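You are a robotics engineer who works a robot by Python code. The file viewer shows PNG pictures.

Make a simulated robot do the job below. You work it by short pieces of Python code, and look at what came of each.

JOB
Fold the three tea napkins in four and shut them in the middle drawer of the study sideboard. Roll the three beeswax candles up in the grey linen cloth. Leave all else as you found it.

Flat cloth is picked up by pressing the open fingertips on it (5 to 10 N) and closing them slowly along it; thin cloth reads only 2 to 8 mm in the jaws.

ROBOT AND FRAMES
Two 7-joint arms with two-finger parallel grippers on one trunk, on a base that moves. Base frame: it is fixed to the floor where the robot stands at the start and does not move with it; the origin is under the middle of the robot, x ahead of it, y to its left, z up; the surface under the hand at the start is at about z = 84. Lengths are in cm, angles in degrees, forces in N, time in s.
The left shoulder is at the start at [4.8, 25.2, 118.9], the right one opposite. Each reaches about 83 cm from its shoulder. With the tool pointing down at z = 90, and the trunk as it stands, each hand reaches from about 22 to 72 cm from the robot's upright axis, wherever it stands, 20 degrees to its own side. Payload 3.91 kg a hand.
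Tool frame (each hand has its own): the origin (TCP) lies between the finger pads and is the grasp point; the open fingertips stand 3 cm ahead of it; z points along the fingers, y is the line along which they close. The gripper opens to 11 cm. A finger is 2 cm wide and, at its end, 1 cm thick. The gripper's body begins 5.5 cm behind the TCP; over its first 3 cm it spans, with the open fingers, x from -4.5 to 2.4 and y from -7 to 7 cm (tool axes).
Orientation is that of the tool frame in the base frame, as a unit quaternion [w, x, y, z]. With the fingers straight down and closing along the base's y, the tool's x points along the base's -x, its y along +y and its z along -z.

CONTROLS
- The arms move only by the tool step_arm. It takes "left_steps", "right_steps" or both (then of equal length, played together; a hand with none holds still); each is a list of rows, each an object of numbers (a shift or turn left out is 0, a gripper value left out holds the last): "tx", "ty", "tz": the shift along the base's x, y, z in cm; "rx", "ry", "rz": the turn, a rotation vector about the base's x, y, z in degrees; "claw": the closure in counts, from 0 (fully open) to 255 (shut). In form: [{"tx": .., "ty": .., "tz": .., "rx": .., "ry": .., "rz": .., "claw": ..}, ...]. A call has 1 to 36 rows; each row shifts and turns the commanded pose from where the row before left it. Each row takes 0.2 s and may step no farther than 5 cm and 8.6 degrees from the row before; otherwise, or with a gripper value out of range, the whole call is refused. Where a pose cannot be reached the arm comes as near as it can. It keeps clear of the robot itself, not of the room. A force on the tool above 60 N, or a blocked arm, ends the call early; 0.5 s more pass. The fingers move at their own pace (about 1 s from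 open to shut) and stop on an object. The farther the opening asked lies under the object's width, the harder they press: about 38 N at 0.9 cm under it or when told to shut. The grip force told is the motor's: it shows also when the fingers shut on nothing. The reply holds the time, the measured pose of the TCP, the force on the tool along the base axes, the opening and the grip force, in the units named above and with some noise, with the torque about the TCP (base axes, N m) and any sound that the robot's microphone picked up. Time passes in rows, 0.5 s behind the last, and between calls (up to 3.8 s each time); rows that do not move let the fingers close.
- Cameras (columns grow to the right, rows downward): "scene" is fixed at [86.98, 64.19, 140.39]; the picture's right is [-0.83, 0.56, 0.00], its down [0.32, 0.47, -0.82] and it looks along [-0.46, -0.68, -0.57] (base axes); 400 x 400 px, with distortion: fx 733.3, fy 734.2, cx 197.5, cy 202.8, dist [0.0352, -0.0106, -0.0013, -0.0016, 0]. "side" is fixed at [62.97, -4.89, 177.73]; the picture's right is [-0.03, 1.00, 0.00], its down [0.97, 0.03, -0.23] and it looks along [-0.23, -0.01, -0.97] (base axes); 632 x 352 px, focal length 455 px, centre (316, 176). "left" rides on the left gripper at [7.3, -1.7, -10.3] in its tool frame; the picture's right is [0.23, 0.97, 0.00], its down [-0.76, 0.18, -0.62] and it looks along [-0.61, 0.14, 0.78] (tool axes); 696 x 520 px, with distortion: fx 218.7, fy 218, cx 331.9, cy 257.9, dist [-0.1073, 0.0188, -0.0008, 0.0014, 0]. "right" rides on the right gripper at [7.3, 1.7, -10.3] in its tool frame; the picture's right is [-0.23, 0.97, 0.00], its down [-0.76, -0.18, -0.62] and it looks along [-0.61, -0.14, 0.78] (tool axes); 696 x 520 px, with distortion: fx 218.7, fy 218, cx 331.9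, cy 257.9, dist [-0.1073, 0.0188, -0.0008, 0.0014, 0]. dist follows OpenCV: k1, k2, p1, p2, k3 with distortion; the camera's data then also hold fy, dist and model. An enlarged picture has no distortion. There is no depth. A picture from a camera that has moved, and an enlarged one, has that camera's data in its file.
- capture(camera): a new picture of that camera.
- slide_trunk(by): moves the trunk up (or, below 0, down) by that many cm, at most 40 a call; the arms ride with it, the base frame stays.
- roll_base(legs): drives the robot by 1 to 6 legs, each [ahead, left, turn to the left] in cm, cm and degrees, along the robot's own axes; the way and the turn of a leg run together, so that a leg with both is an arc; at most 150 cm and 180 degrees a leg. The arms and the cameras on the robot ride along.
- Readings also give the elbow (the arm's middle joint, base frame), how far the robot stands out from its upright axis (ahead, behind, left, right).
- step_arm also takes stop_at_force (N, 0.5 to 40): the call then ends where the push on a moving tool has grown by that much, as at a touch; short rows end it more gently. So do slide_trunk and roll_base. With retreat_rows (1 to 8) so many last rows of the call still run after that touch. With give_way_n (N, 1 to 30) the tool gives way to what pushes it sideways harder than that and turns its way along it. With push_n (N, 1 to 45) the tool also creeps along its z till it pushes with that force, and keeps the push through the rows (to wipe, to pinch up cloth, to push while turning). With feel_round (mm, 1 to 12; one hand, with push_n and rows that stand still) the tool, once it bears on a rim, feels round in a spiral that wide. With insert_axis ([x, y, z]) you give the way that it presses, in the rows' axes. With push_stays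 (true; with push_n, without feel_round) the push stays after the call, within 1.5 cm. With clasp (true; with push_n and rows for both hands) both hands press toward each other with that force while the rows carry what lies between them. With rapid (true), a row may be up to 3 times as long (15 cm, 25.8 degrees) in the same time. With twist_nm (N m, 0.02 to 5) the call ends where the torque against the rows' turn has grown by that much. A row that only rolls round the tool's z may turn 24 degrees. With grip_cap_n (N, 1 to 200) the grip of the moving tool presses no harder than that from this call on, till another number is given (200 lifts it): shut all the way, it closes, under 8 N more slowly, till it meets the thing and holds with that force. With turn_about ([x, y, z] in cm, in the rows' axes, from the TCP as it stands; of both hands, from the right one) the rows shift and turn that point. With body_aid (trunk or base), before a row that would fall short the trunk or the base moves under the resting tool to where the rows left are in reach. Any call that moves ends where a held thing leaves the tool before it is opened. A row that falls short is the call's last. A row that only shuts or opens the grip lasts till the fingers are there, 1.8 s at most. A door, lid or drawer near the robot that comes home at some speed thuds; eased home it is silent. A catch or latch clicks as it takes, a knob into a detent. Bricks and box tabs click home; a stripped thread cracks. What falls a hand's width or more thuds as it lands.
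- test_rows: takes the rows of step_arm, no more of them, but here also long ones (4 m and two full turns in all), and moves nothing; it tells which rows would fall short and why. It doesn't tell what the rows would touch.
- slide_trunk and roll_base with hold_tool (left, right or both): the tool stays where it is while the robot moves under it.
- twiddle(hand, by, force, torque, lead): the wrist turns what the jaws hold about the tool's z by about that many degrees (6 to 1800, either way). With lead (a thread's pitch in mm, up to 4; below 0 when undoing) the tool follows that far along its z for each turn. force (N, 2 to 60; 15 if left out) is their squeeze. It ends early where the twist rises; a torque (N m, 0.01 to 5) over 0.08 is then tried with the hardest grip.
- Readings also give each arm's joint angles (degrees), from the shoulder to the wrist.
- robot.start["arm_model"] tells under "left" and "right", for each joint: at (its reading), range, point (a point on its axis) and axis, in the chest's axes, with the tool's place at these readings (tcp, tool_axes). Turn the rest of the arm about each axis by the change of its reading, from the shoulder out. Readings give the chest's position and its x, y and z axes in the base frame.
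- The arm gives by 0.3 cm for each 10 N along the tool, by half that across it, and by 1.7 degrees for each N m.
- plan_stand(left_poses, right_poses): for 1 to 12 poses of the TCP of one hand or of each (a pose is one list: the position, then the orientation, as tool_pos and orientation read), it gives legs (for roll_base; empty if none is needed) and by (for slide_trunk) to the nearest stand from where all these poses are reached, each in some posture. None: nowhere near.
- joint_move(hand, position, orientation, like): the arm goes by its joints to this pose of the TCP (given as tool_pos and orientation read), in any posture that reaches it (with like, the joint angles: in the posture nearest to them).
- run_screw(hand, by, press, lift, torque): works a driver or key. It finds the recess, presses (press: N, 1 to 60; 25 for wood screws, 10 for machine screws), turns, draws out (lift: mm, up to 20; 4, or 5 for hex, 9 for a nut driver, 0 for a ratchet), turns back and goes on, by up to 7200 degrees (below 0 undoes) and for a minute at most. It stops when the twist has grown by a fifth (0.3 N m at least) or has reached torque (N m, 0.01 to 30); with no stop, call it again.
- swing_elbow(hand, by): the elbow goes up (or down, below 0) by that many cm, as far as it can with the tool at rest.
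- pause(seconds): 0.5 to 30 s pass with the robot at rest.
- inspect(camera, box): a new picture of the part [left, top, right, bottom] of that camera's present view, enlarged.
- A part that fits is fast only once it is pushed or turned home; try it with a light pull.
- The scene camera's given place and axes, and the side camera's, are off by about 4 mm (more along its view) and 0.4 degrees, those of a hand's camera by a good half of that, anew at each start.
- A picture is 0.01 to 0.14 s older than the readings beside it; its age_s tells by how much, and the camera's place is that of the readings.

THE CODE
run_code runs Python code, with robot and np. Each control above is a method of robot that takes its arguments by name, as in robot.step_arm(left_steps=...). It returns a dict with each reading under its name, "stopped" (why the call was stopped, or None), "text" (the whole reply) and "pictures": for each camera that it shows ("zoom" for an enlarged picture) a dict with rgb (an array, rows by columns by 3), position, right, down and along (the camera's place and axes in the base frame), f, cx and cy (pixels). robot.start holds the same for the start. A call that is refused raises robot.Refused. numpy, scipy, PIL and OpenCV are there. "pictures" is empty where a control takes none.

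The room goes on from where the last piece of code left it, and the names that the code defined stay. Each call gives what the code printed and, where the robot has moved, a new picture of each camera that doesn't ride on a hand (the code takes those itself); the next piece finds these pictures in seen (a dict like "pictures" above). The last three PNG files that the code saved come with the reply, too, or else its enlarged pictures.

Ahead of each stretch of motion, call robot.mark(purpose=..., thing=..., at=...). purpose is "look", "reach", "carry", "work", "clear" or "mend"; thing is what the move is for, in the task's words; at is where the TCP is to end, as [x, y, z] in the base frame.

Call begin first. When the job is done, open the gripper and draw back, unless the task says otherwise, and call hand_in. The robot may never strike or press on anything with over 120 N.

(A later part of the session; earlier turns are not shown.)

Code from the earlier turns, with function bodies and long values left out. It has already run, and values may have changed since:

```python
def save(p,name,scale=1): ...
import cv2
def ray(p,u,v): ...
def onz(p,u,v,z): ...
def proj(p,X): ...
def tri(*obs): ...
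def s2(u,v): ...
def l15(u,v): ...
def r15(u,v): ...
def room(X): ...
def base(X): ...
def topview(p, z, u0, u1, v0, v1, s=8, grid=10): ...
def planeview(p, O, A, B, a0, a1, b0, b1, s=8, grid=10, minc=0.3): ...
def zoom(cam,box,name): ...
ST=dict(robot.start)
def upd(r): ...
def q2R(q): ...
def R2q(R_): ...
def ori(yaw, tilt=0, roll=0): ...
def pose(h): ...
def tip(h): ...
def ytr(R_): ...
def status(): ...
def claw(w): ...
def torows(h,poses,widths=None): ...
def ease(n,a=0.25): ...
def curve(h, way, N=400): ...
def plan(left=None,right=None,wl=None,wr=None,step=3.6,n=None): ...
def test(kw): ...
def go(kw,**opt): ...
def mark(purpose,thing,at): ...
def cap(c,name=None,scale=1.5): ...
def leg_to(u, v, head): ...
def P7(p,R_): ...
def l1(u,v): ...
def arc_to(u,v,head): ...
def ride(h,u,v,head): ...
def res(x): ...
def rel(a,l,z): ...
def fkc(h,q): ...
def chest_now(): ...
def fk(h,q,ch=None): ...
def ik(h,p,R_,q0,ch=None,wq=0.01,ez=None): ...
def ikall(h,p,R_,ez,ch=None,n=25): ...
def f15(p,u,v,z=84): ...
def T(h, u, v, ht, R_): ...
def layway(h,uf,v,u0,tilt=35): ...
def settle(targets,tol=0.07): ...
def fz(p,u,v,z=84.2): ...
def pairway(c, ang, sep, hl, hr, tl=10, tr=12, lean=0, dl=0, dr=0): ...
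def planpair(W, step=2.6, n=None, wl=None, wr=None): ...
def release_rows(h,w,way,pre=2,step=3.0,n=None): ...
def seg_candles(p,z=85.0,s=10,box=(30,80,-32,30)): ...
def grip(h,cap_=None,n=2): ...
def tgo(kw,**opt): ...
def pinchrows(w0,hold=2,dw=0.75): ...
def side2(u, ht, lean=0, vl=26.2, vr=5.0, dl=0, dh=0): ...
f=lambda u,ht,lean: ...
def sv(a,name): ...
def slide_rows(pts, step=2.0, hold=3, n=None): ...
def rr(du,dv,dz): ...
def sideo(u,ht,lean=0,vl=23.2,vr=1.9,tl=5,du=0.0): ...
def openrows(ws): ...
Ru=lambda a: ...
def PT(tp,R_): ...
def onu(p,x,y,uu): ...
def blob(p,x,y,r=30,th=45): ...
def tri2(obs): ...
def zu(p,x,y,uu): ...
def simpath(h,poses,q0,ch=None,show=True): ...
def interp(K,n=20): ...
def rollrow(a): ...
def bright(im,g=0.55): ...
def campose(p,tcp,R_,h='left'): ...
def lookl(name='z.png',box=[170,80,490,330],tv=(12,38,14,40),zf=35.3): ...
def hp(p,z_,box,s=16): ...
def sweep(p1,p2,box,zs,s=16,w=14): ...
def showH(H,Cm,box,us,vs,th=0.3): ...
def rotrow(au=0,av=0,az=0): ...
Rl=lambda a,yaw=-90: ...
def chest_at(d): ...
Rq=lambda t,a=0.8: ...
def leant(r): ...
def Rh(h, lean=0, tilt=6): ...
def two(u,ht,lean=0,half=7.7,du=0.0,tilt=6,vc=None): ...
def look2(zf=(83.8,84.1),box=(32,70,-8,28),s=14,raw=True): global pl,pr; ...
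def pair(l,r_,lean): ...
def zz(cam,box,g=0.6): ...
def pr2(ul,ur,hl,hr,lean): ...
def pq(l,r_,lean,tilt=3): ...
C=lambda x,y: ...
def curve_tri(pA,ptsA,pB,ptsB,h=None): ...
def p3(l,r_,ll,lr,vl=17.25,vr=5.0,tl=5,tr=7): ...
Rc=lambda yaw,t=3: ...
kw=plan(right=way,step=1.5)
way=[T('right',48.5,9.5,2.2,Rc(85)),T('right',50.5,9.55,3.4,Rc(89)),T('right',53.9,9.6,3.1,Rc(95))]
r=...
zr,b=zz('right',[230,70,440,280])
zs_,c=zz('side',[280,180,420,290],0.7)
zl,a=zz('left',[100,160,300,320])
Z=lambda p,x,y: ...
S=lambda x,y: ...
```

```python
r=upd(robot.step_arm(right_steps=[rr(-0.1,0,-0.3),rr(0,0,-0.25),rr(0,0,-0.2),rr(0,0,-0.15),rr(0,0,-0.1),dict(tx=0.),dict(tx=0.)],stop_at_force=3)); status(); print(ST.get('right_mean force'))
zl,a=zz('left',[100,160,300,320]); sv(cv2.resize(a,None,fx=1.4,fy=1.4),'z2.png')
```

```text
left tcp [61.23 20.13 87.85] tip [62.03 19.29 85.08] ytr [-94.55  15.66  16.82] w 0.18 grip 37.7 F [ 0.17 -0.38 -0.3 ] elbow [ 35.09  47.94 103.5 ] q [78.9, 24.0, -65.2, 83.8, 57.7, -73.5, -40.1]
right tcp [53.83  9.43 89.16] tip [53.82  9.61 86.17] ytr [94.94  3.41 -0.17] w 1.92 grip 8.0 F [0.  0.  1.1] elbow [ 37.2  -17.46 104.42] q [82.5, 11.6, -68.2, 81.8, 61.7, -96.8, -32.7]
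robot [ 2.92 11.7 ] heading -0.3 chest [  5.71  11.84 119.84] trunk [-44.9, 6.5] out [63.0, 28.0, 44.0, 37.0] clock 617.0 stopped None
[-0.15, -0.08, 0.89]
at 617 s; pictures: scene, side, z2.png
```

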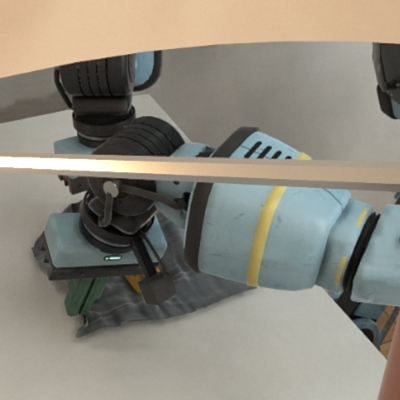

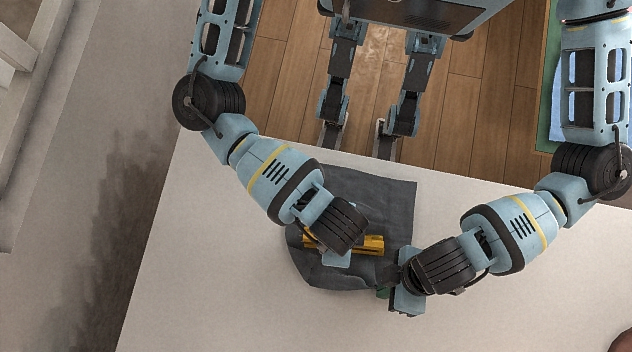

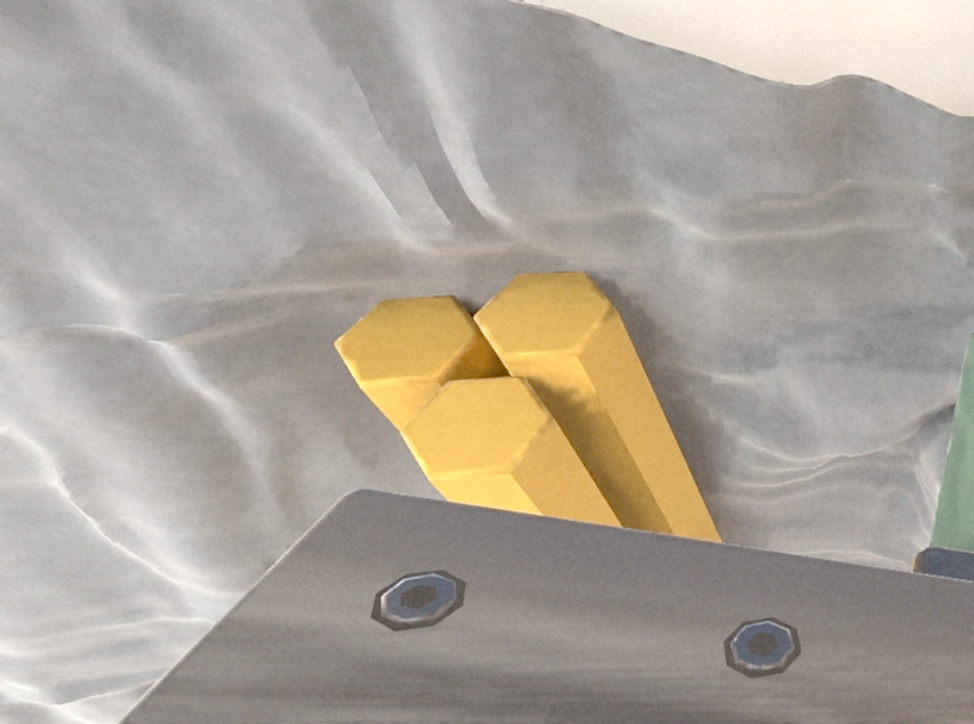

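```python
for nm,(x,y) in dict(corner=(427,485),side1=(300,450),side0=(226,403),far1=(380,575),far2=(368,640),fold=(270,540)).items(): print(nm,room(onz(zs_,x/2,y/2,84.4)))
print('hand cam corner',room(onz(zr,273/1.4,338/1.4,84.3)),room(onz(zr,240/1.4,190/1.4,84.3)),room(onz(zr,30/1.4,327/1.4,84.4)))
way=[T('right',53.9,9.6,4.3,Rc(94,3)),T('right',55.5,7.5,5.2,Rc(70,3)),T('right',58.4,3.6,3.6,Rc(25,0)),T('right',58.7,3.0,1.1,Rc(12,0))]
o=simpath('right',interp([pose('right')]+way,6),ST['right_joint angles'])
kw=plan(right=way,step=3.4,wr=2.9); kw['right_steps']=[dict(claw=claw(2.9)),dict(claw=claw(2.9))]+kw['right_steps']; print(len(kw['right_steps'])); test(kw)
```

```text
corner [57.69  5.51 84.4 ]
side1 [57.43  1.34 84.4 ]
side0 [56.46 -1.28 84.4 ]
far1 [60.72  4.62 84.4 ]
far2 [62.75  4.66 84.4 ]
fold [60.36  1.   84.4 ]
hand cam corner [57.82  5.49 84.3 ] [57.53  2.81 84.3 ] [62.83  4.49 84.4 ]
[ 83.  11. -67.  82.  62. -99. -32.] 0.0 [ 37.5 -17.3 105. ]
[  81.   12.  -60.   82.   57. -104.  -12.] 0.0 [ 37.  -17.6 104.1]
[  76.    9.  -49.   74.   45. -107.   24.] 0.0 [ 35.9 -16.4 101.7]
[  73.    8.  -47.   73.   41. -107.   30.] 0.0 [ 35.2 -15.8 100.5]
21
every row is in reach
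at 617 s; pictures: scene, side
```

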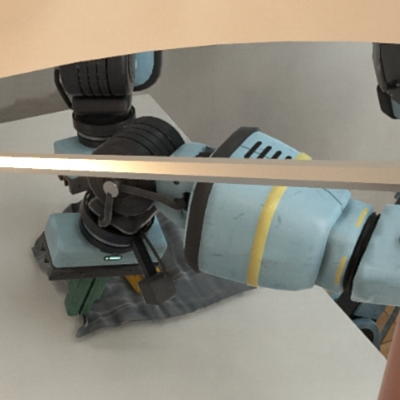

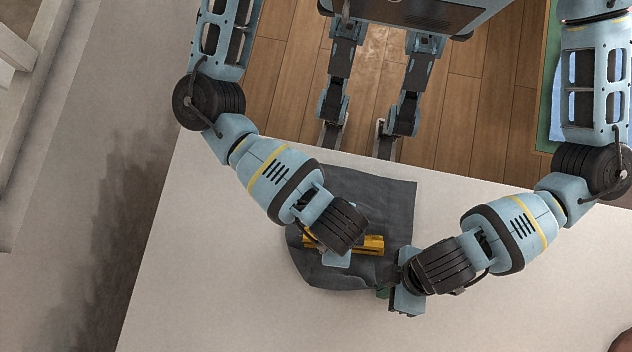

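```python
way=[T('right',53.85,9.6,4.4,Rc(94,3)),T('right',55.5,7.5,5.2,Rc(66,3)),T('right',58.4,3.4,3.6,Rc(18,0)),T('right',58.7,2.8,1.1,Rc(3,0))]
kw=plan(right=way,step=3.8,wr=2.9); kw['right_steps']=[dict(claw=claw(2.9)),dict(claw=claw(2.9))]+kw['right_steps']; print(len(kw['right_steps']))
mark('mend','grey linen cloth',way[-1][0])
r=tgo(kw); status(); print(leant(r)); tqr=room(ST['right_wrist_torque'])
zr,b=zz('right',[170,60,500,300]); sv(cv2.resize(b,None,fx=1.4,fy=1.4),'z.png')
sv(bright(topview(zr,84.3,50,66,-5,14,s=36,grid=1),0.7),'tv2.png')
zl,a=zz('left',[100,160,300,320]); sv(cv2.resize(a,None,fx=1.2,fy=1.2),'z2.png')
```

```text
21
left tcp [61.24 20.12 87.85] tip [62.04 19.28 85.08] ytr [-94.55  15.66  16.82] w 0.18 grip 38.5 F [ 0.21 -0.06 -0.8 ] elbow [ 35.17  47.98 103.51] q [78.9, 24.0, -65.2, 83.8, 57.7, -73.5, -40.1]
right tcp [58.76  2.83 88.1 ] tip [58.74  2.84 85.1 ] ytr [ 3.16 -0.24  0.22] w 2.92 grip 0.1 F [ 0.12 -0.08 -0.2 ] elbow [ 36.14 -17.66 102.39] q [77.4, 11.4, -54.8, 72.9, 50.0, -102.5, 43.2]
robot [ 2.91 11.71] heading -0.3 chest [  5.73  11.84 119.83] trunk [-44.9, 6.5] out [63.0, 28.0, 44.0, 37.0] clock 621.8 stopped None
[]
at 622 s; pictures: scene, side, z.png, tv2.png, z2.png
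```

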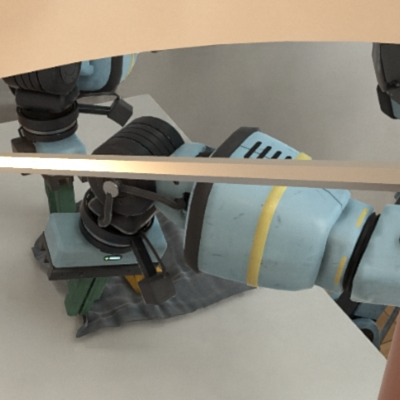

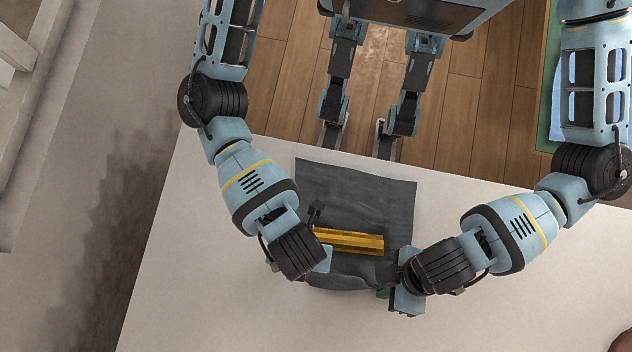

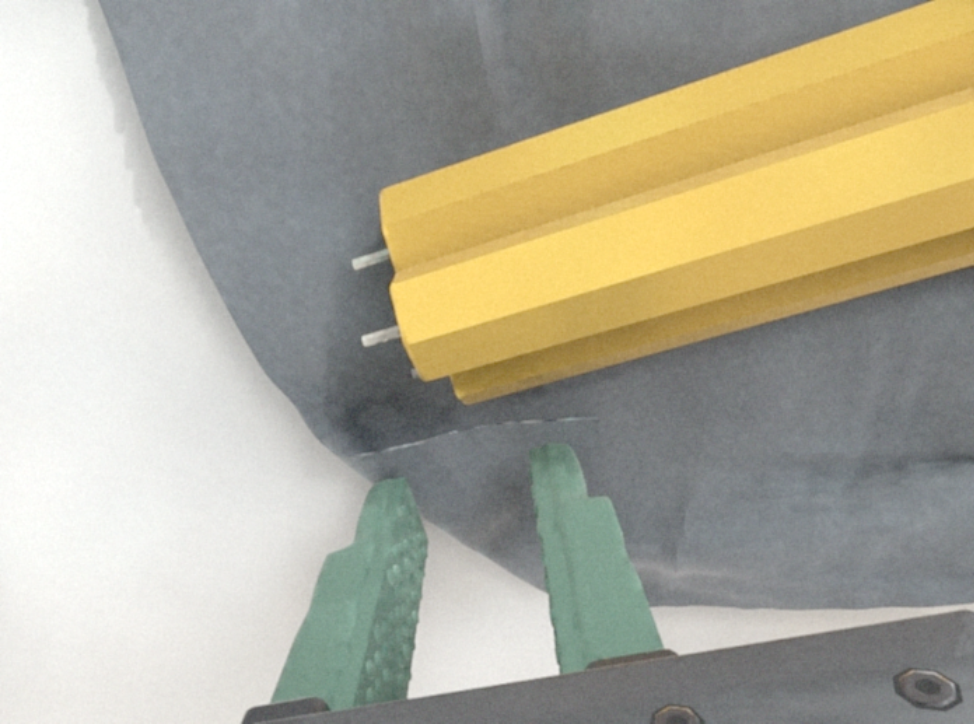

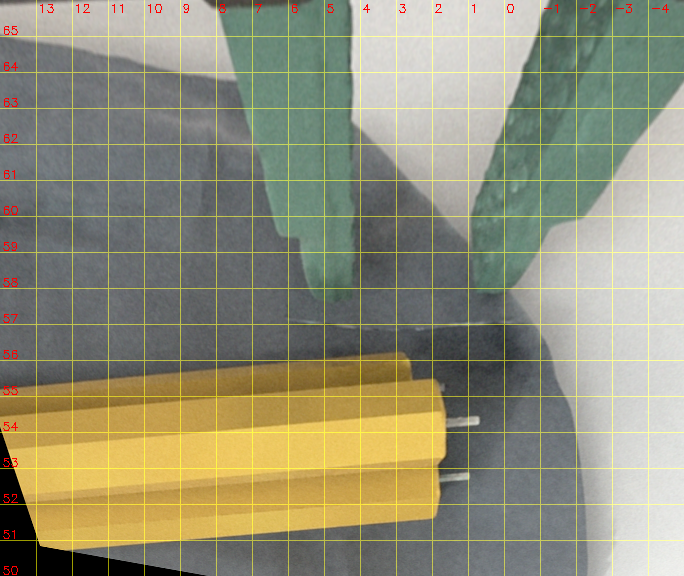

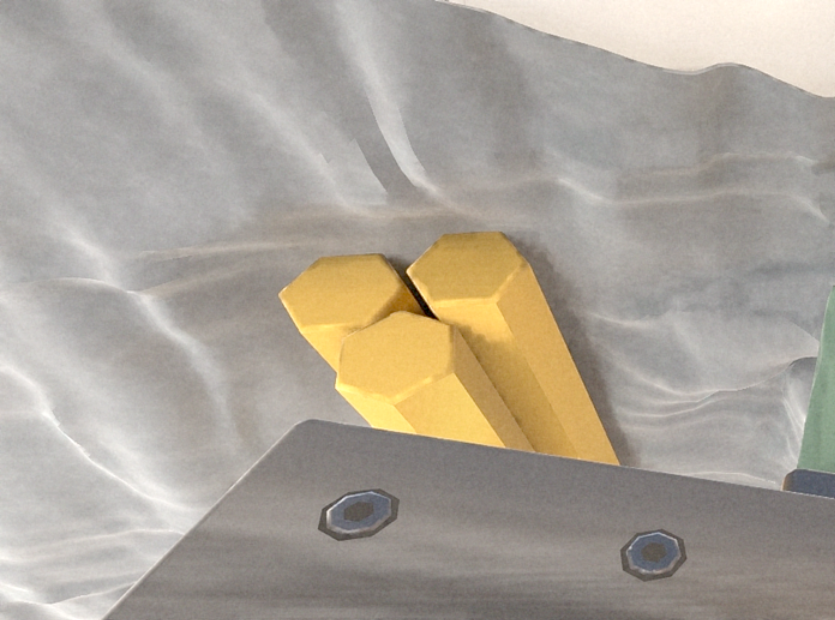

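```python
rows=[rr(-0.5,0.5,-0.3)]+pinchrows(2.9,hold=4,dw=0.55)
mark('mend','grey linen cloth',pose('right')[0]+[-0.5,0.5,-0.9])
r=upd(robot.step_arm(right_steps=rows,push_n=6,grip_cap_n=200)); status(); print(room(ST['right_wrist_torque'])-tqr)
zr,b=zz('right',[220,100,460,290]); sv(cv2.resize(b,None,fx=1.4,fy=1.4),'z.png')
z,c=zz('scene',[0,190,110,300],0.7); sv(cv2.resize(c,None,fx=2,fy=2),'z3.png')
```

```text
left tcp [61.2  20.14 87.87] tip [62.  19.3 85.1] ytr [-94.55  15.57  16.89] w 0.18 grip 37.7 F [ 0.27 -0.36 -0.7 ] elbow [ 35.17  47.98 103.51] q [78.9, 24.0, -65.2, 83.8, 57.7, -73.5, -40.1]
right tcp [58.2   3.4  87.13] tip [58.19  3.42 84.13] ytr [ 3.39 -0.14  0.45] w 0.22 grip 27.8 F [-0.26  0.87  5.7 ] elbow [ 35.78 -17.44 101.72] q [76.2, 11.1, -55.1, 73.3, 49.4, -101.6, 43.5]
robot [ 2.92 11.7 ] heading -0.3 chest [  5.68  11.85 119.83] trunk [-44.9, 6.5] out [62.0, 28.0, 44.0, 37.0] clock 625.0 stopped None
[0.03 0.01 0.  ]
at 625 s; pictures: scene, side, z.png, z3.png
```

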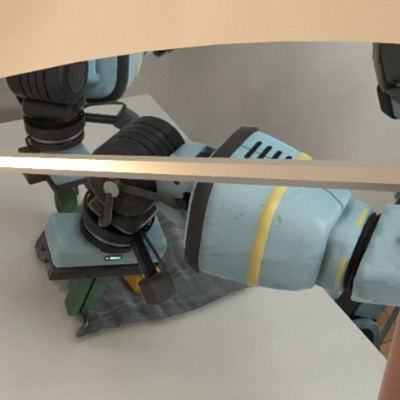

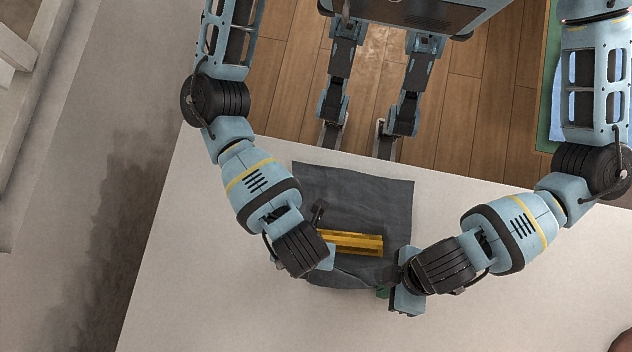

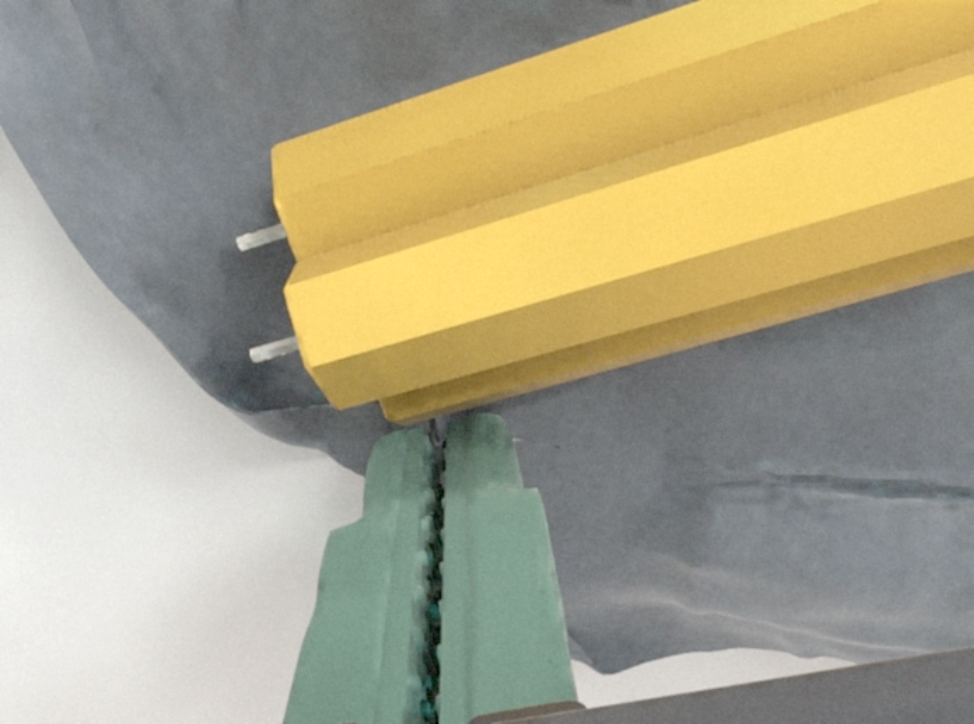

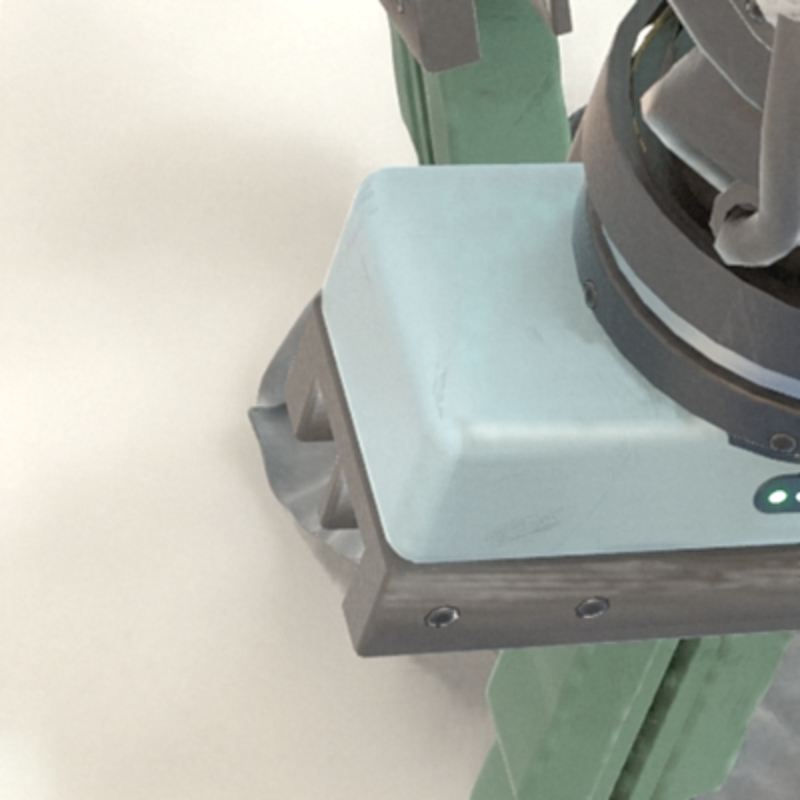

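```python
W=[(T('left',61.8,19.3,2.3,Rh('left',17,14)),T('right',58.3,3.1,1.8,Rc(12,0))),
   (T('left',60.9,19.1,3.8,Rh('left',19,10)),T('right',58.4,1.3,3.3,Rc(45,1))),
   (T('left',59.6,18.9,5.0,Rh('left',22,6)),T('right',58.2,-0.9,3.7,Rh('right',6,3)))]
kw=planpair(W,step=3.0); print(len(kw['left_steps']))
mark('work','grey linen cloth',T('right',54.6,-1.2,3.9,Rh('right',40,3))[0])
r=tgo(kw); status(); print(leant(r))
zl,a=zz('left',[160,100,440,310]); zr,b=zz('right',[250,110,520,310]); sv(np.hstack([a[:517],b[:517]]),'z.png')
zs_,c=zz('side',[265,150,440,310],0.7); sv(bright(topview(zs_,84.1,34,68,-8,28,s=22,grid=2),0.7),'tv2.png')
z,c=zz('scene',[10,160,230,370],0.7); sv(cv2.resize(c,None,fx=2,fy=2),'z3.png')
```

```text
17
left tcp [58.42 18.96 91.46] tip [59.52 18.61 88.69] ytr [-93.     6.21  21.82] w 0.18 grip 37.6 F [-0.63 -7.93 -1.5 ] elbow [ 36.04  47.62 104.92] q [82.3, 23.5, -69.1, 95.2, 48.2, -84.4, -27.6]
right tcp [57.89 -0.77 90.45] tip [58.23 -0.58 87.48] ytr [90.81  3.62 -6.55] w 0.22 grip 27.3 F [0.66 7.73 0.3 ] elbow [ 35.62 -25.09 105.2 ] q [82.3, 25.0, -64.6, 87.3, 60.2, -93.3, -37.0]
robot [ 2.91 11.71] heading -0.3 chest [  5.77  11.82 119.77] trunk [-44.9, 6.5] out [60.0, 28.0, 43.0, 45.0] clock 628.9 stopped None
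[]
at 629 s; pictures: scene, side, z.png, tv2.png, z3.png
```

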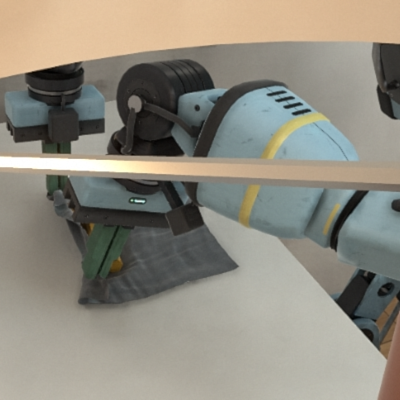

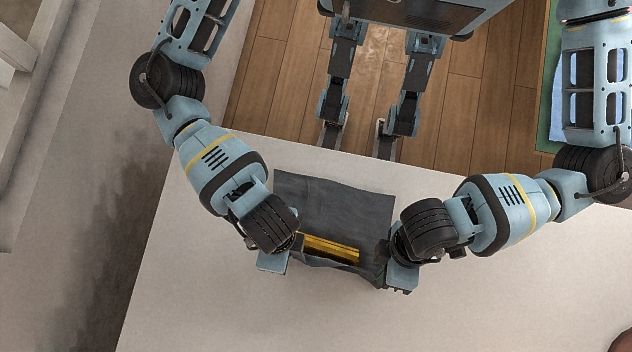

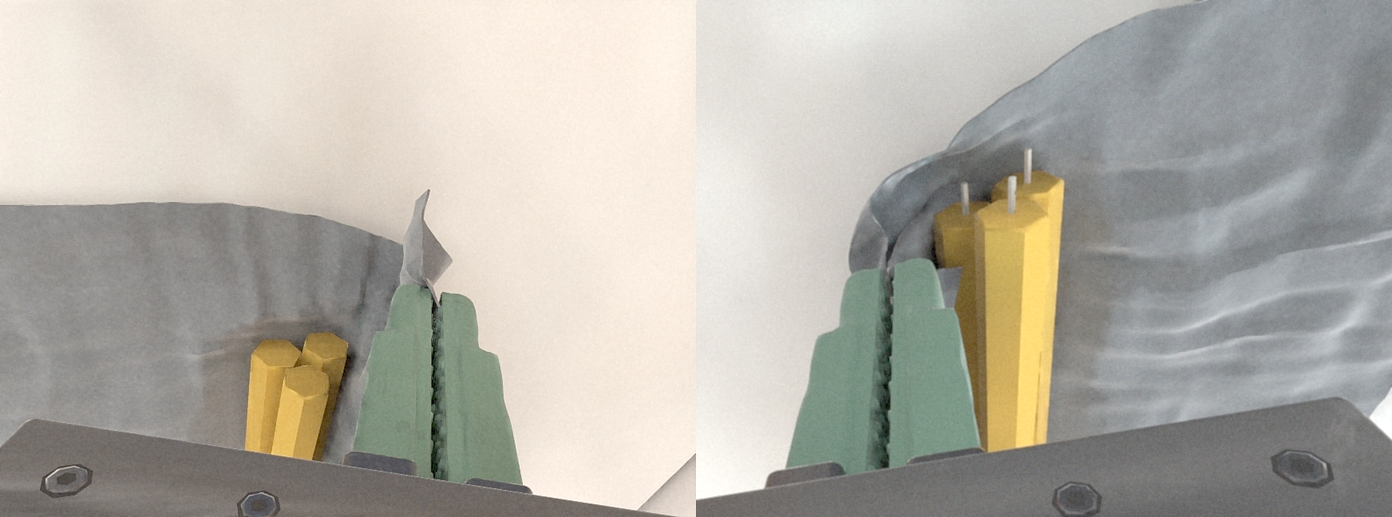

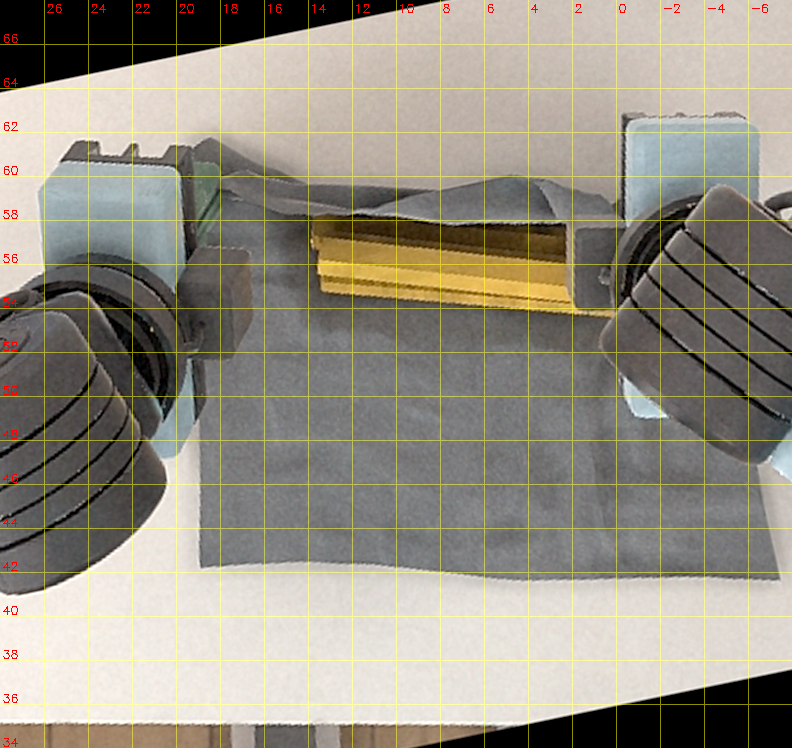

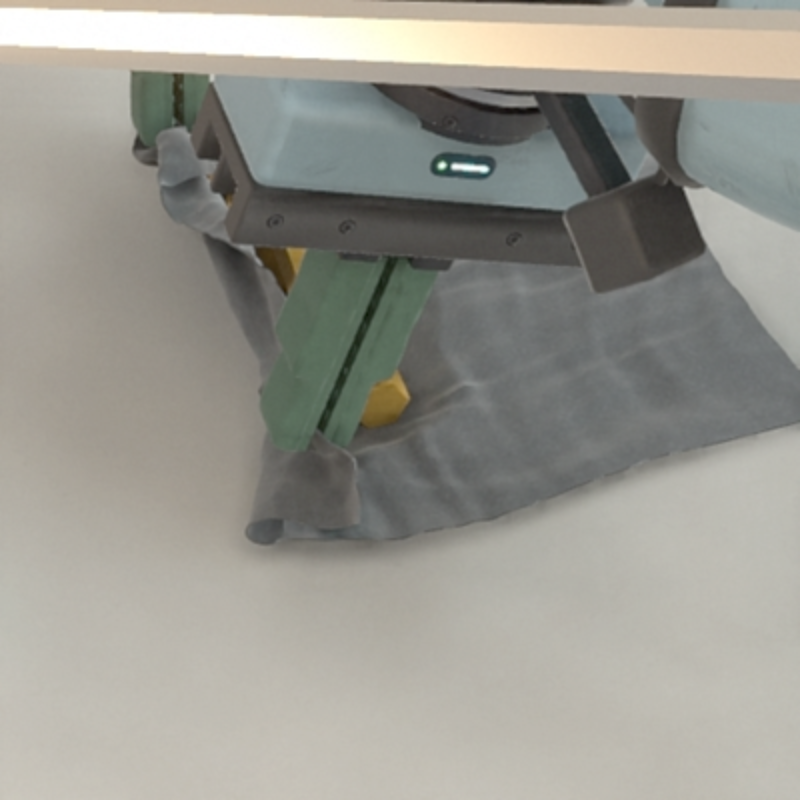

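```python
W=[(T('left',60.3,16.6,4.6,Rh('left',21,8)),T('right',58.8,-0.6,2.9,Rh('right',4,3))),
   (T('left',63.0,15.0,3.2,Rh('left',20,12)),T('right',60.2,-0.8,1.2,Rh('right',2,3)))]
kw=planpair(W,n=6)
mark('mend','grey linen cloth',W[-1][1][0])
r=tgo(kw); status(); print(leant(r))
zl,a=zz('left',[160,100,440,310]); zr,b=zz('right',[230,100,500,300]); sv(np.hstack([a[:517],b[:517]]),'z.png')
zs_,c=zz('side',[255,150,430,310],0.7); sv(bright(topview(zs_,84.1,38,70,-10,24,s=22,grid=2),0.7),'tv2.png')
z,c=zz('scene',[0,150,200,350],0.7); sv(cv2.resize(c,None,fx=2,fy=2),'z3.png')
```

```text
left tcp [62.14 15.94 89.71] tip [63.14 15.35 86.94] ytr [-93.71  10.66  20.23] w 0.18 grip 38.4 F [-0.14 -0.33 -0.2 ] elbow [ 37.    43.92 104.5 ] q [82.4, 16.9, -67.6, 81.2, 50.8, -77.4, -34.3]
right tcp [60.05 -1.27 88.21] tip [60.16 -1.15 85.21] ytr [89.53  2.31 -2.07] w 0.22 grip 27.1 F [-0.15  0.28 -0.1 ] elbow [ 36.53 -22.78 105.3 ] q [83.2, 20.8, -65.2, 75.4, 61.5, -93.0, -42.3]
robot [ 2.91 11.71] heading -0.3 chest [  5.77  11.82 119.77] trunk [-44.9, 6.5] out [63.0, 28.0, 40.0, 42.0] clock 630.4 stopped None
[]
at 631 s; pictures: scene, side, z.png, tv2.png, z3.png
```

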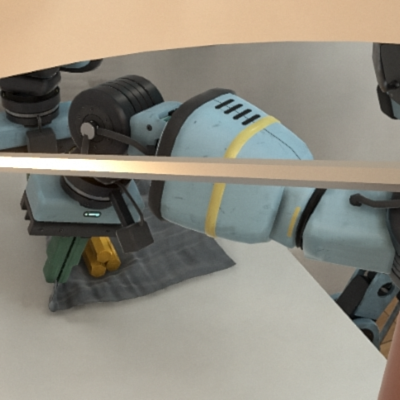

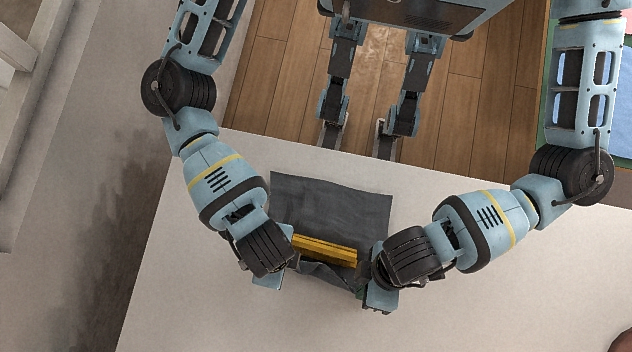

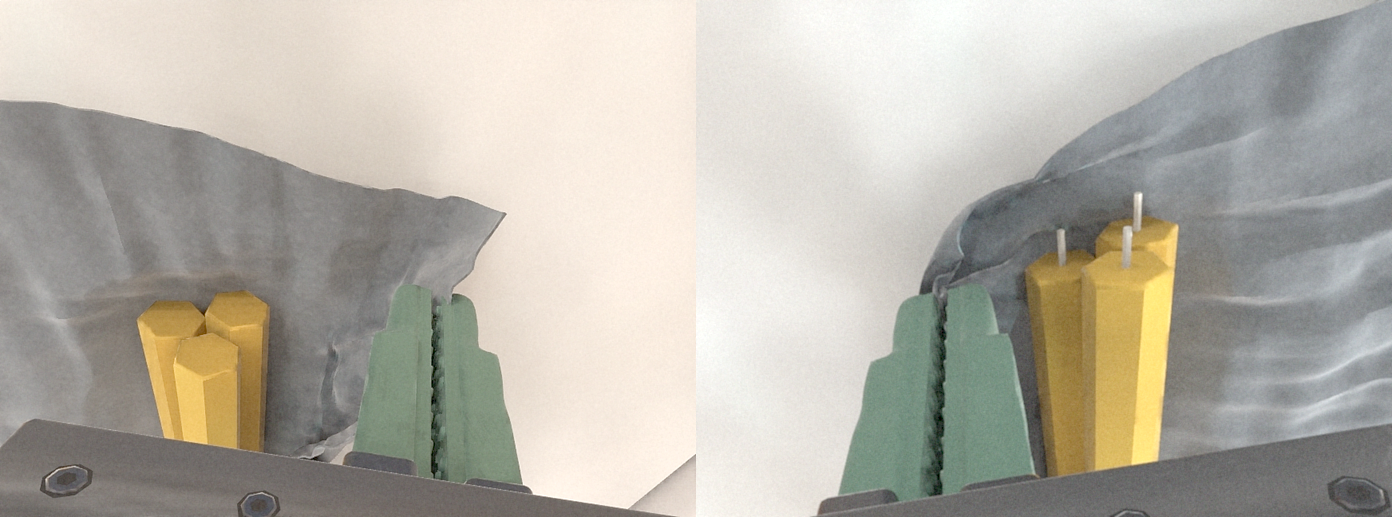

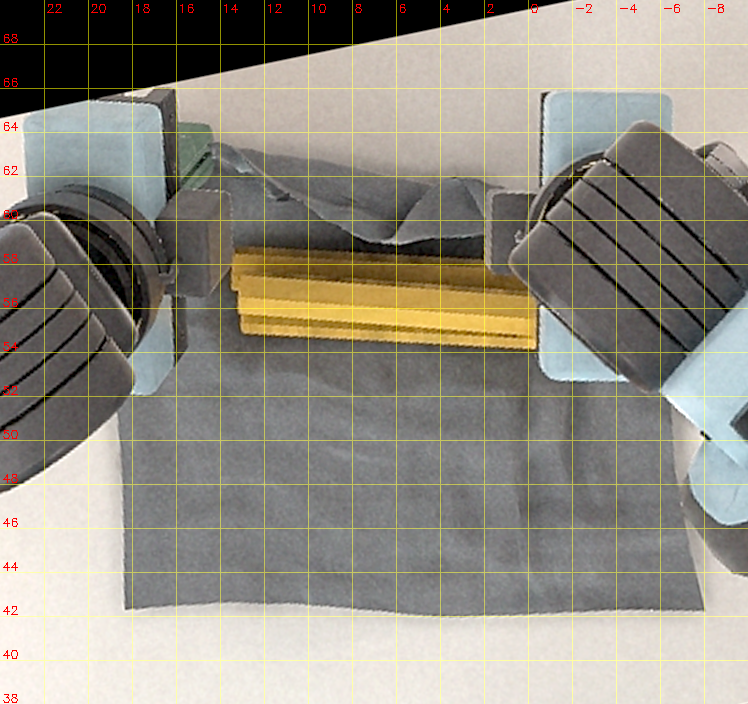

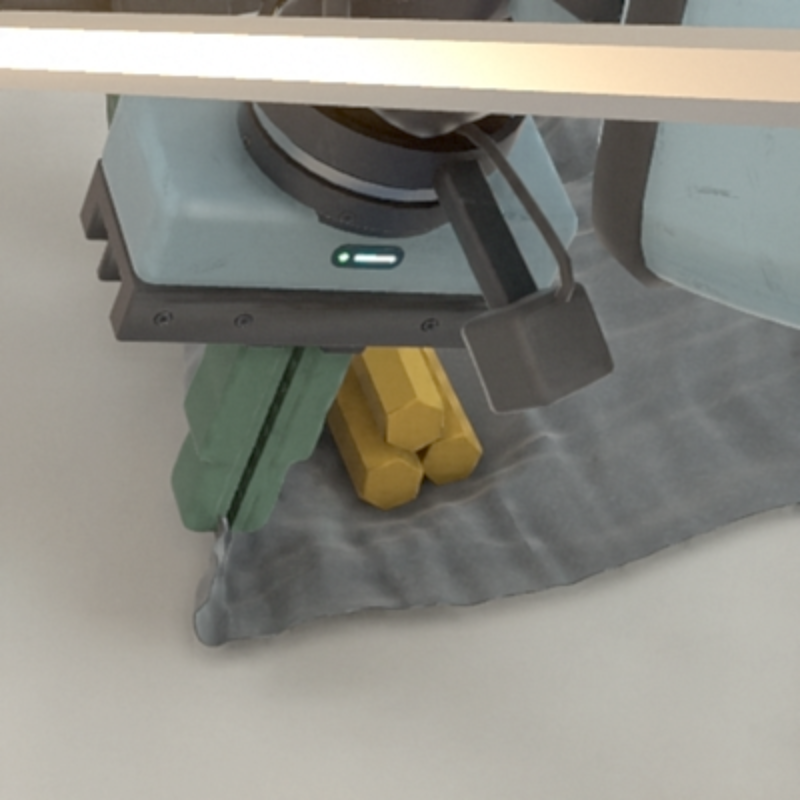

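```python
way=[T('right',60.4,-1.3,3.2,Rh('right',2,3)),T('right',60.6,-1.5,5.2,Rh('right',2,3))]
kw=plan(right=way,n=4,wr=2.2); kw['right_steps']=[dict(claw=claw(2.2)),dict(claw=claw(2.2))]+kw['right_steps']
r=tgo(kw); status()
zr,b=zz('right',[220,90,480,290]); sv(cv2.resize(b,None,fx=1.5,fy=1.5),'z.png')
sv(bright(topview(zr,84.3,52,70,-10,6,s=36,grid=1),0.7),'tv2.png')
z,c=zz('scene',[0,150,150,300],0.7); sv(cv2.resize(c,None,fx=2,fy=2),'z3.png')
```

```text
left tcp [62.12 15.94 89.71] tip [63.12 15.36 86.94] ytr [-93.69  10.59  20.14] w 0.18 grip 37.9 F [ 0.02 -0.1  -0.3 ] elbow [ 37.    43.92 104.5 ] q [82.4, 16.9, -67.7, 81.3, 50.7, -77.5, -34.3]
right tcp [60.47 -1.67 92.25] tip [60.56 -1.52 89.26] ytr [90.02  3.   -1.77] w 2.22 grip 0.1 F [ 0.13 -0.18 -0.2 ] elbow [ 37.22 -23.17 107.  ] q [86.3, 21.4, -63.0, 76.5, 64.0, -96.9, -42.8]
robot [ 2.92 11.7 ] heading -0.3 chest [  5.77  11.82 119.77] trunk [-44.9, 6.5] out [63.0, 28.0, 40.0, 43.0] clock 632.3 stopped None
at 632 s; pictures: scene, side, z.png, tv2.png, z3.png
```

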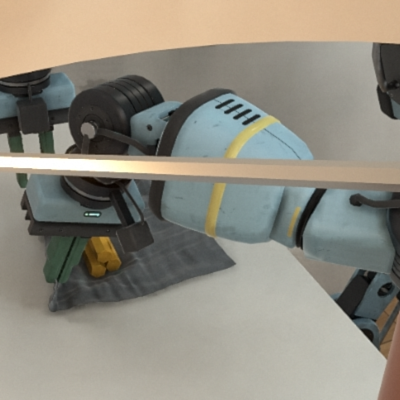

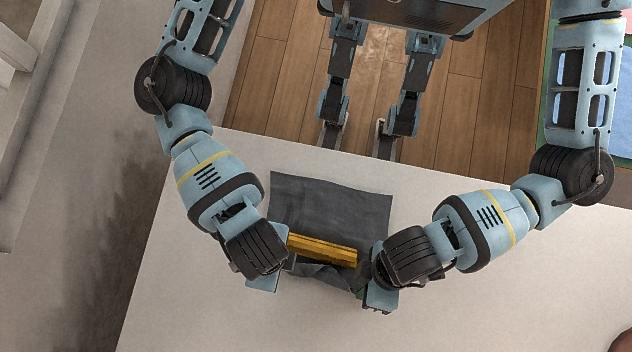

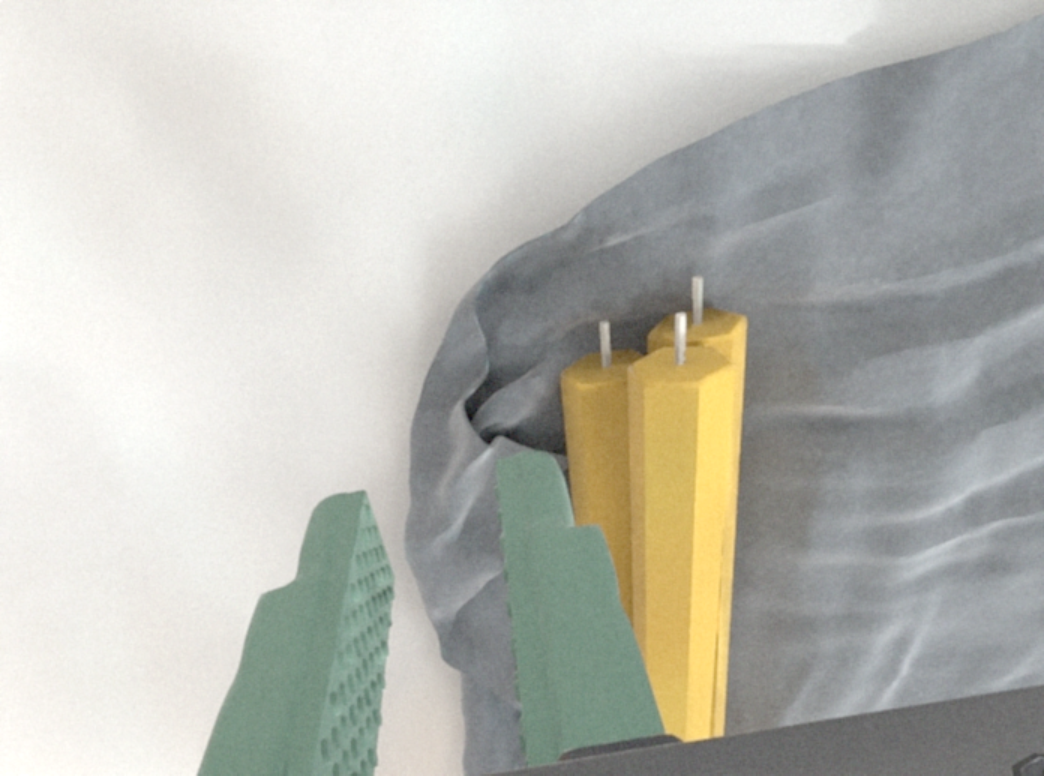

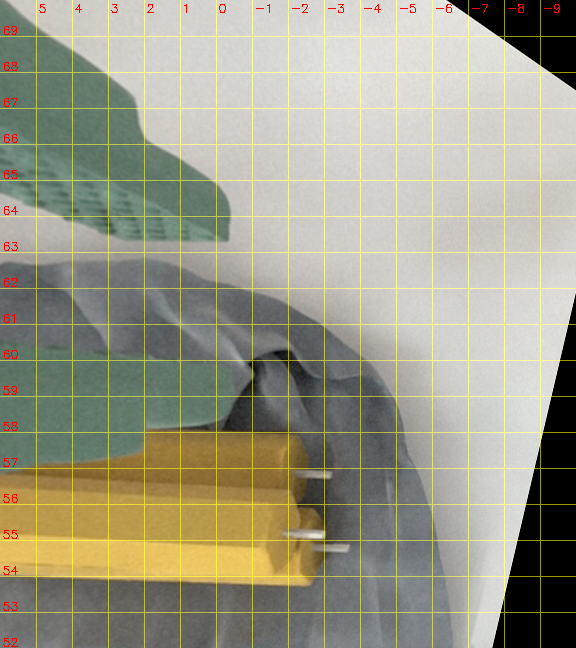

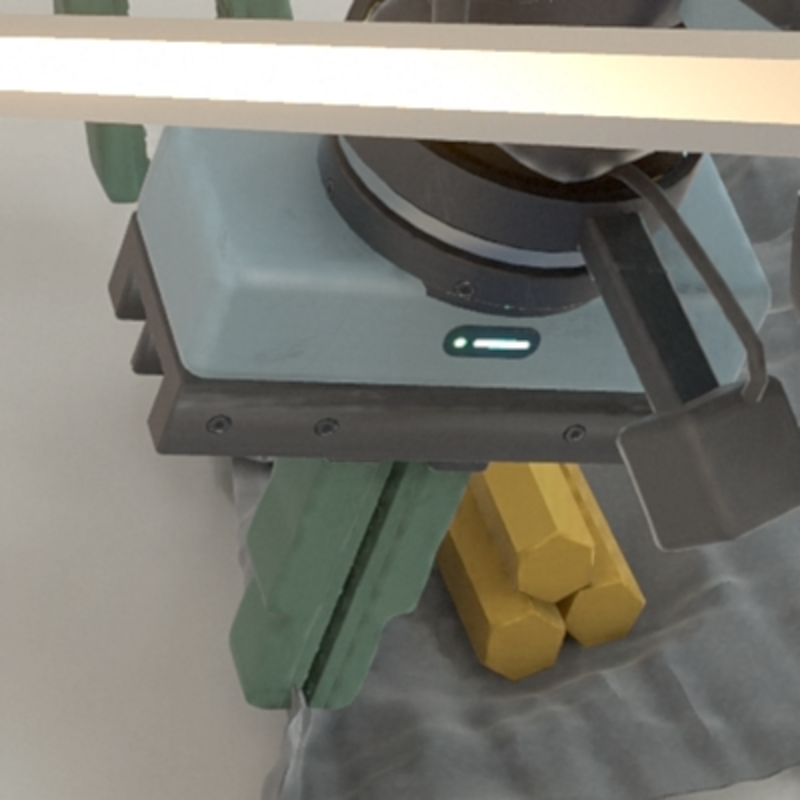

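```python
zr,b=zz('right',[300,140,400,300],0.6); sv(cv2.resize(b,None,fx=1.5,fy=1.5),'z.png')
zs_,c=zz('side',[270,235,380,305],0.6); sv(cv2.resize(c,None,fx=2,fy=2,interpolation=cv2.INTER_CUBIC),'z1.png')
sv(bright(topview(zs_,84.8,54,68,-4,18,s=40,grid=1),0.6),'tv2.png')
```

```text
at 632 s; pictures: z.png, z1.png, tv2.png
```

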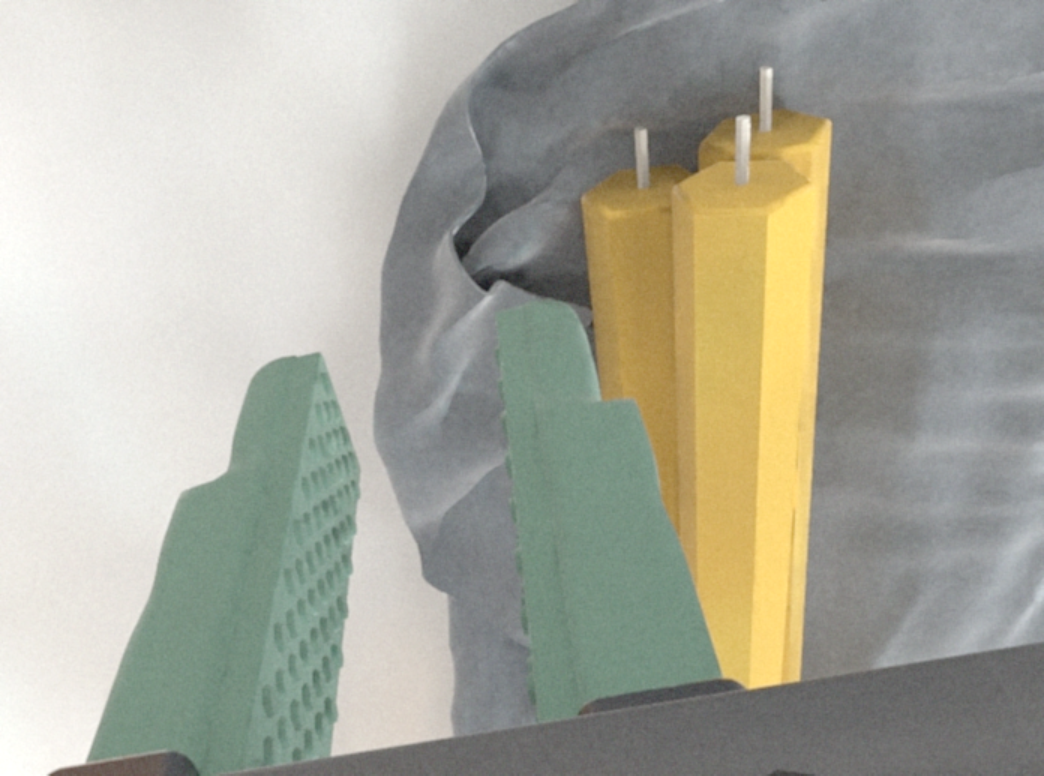

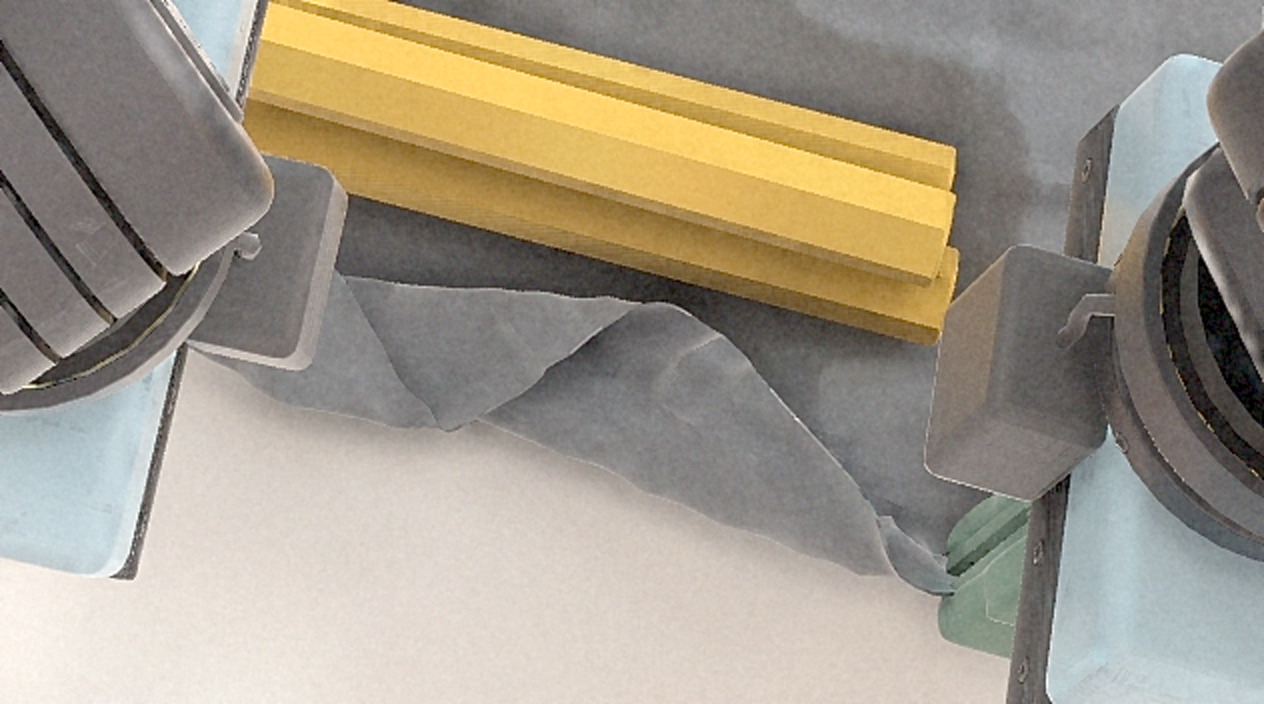

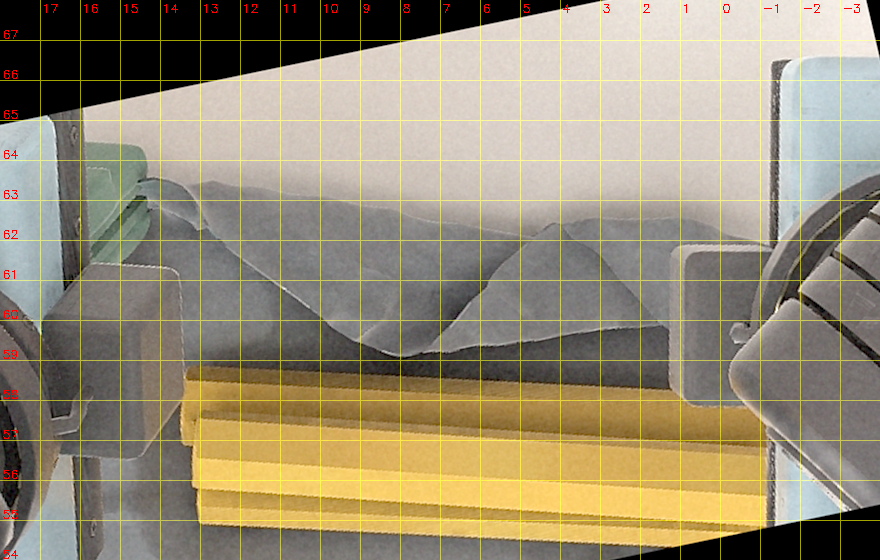

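```python
way=[T('left',64.4,15.9,2.6,Rh('left',20,12)),T('left',65.6,16.2,1.2,Rh('left',20,12))]
mark('mend','grey linen cloth',way[-1][0])
r=tgo(plan(left=way,n=5)); status()
zr,b=zz('right',[280,130,420,310],0.6); sv(cv2.resize(b,None,fx=1.5,fy=1.5),'z.png')
zs_,c=zz('side',[265,230,385,312],0.6); sv(cv2.resize(c,None,fx=2,fy=2,interpolation=cv2.INTER_CUBIC),'z1.png')
sv(bright(topview(zs_,84.6,54,70,-4,18,s=40,grid=1),0.6),'tv2.png')
```

```text
left tcp [64.55 16.77 87.62] tip [65.58 16.15 84.87] ytr [-93.92  11.39  20.85] w 0.18 grip 37.7 F [-0.05 -0.31 -0.3 ] elbow [ 36.91  43.28 104.1 ] q [81.8, 15.7, -67.3, 74.0, 50.9, -72.3, -39.3]
right tcp [60.49 -1.68 92.16] tip [60.58 -1.52 89.17] ytr [90.02  3.   -1.77] w 2.22 grip 0.0 F [ 0.13 -0.18 -0.2 ] elbow [ 37.18 -23.04 106.99] q [86.2, 21.4, -63.0, 76.5, 64.0, -96.9, -42.8]
robot [ 2.92 11.7 ] heading -0.3 chest [  5.77  11.81 119.77] trunk [-44.9, 6.5] out [65.0, 28.0, 39.0, 43.0] clock 633.8 stopped None
at 634 s; pictures: scene, side, z.png, z1.png, tv2.png
```

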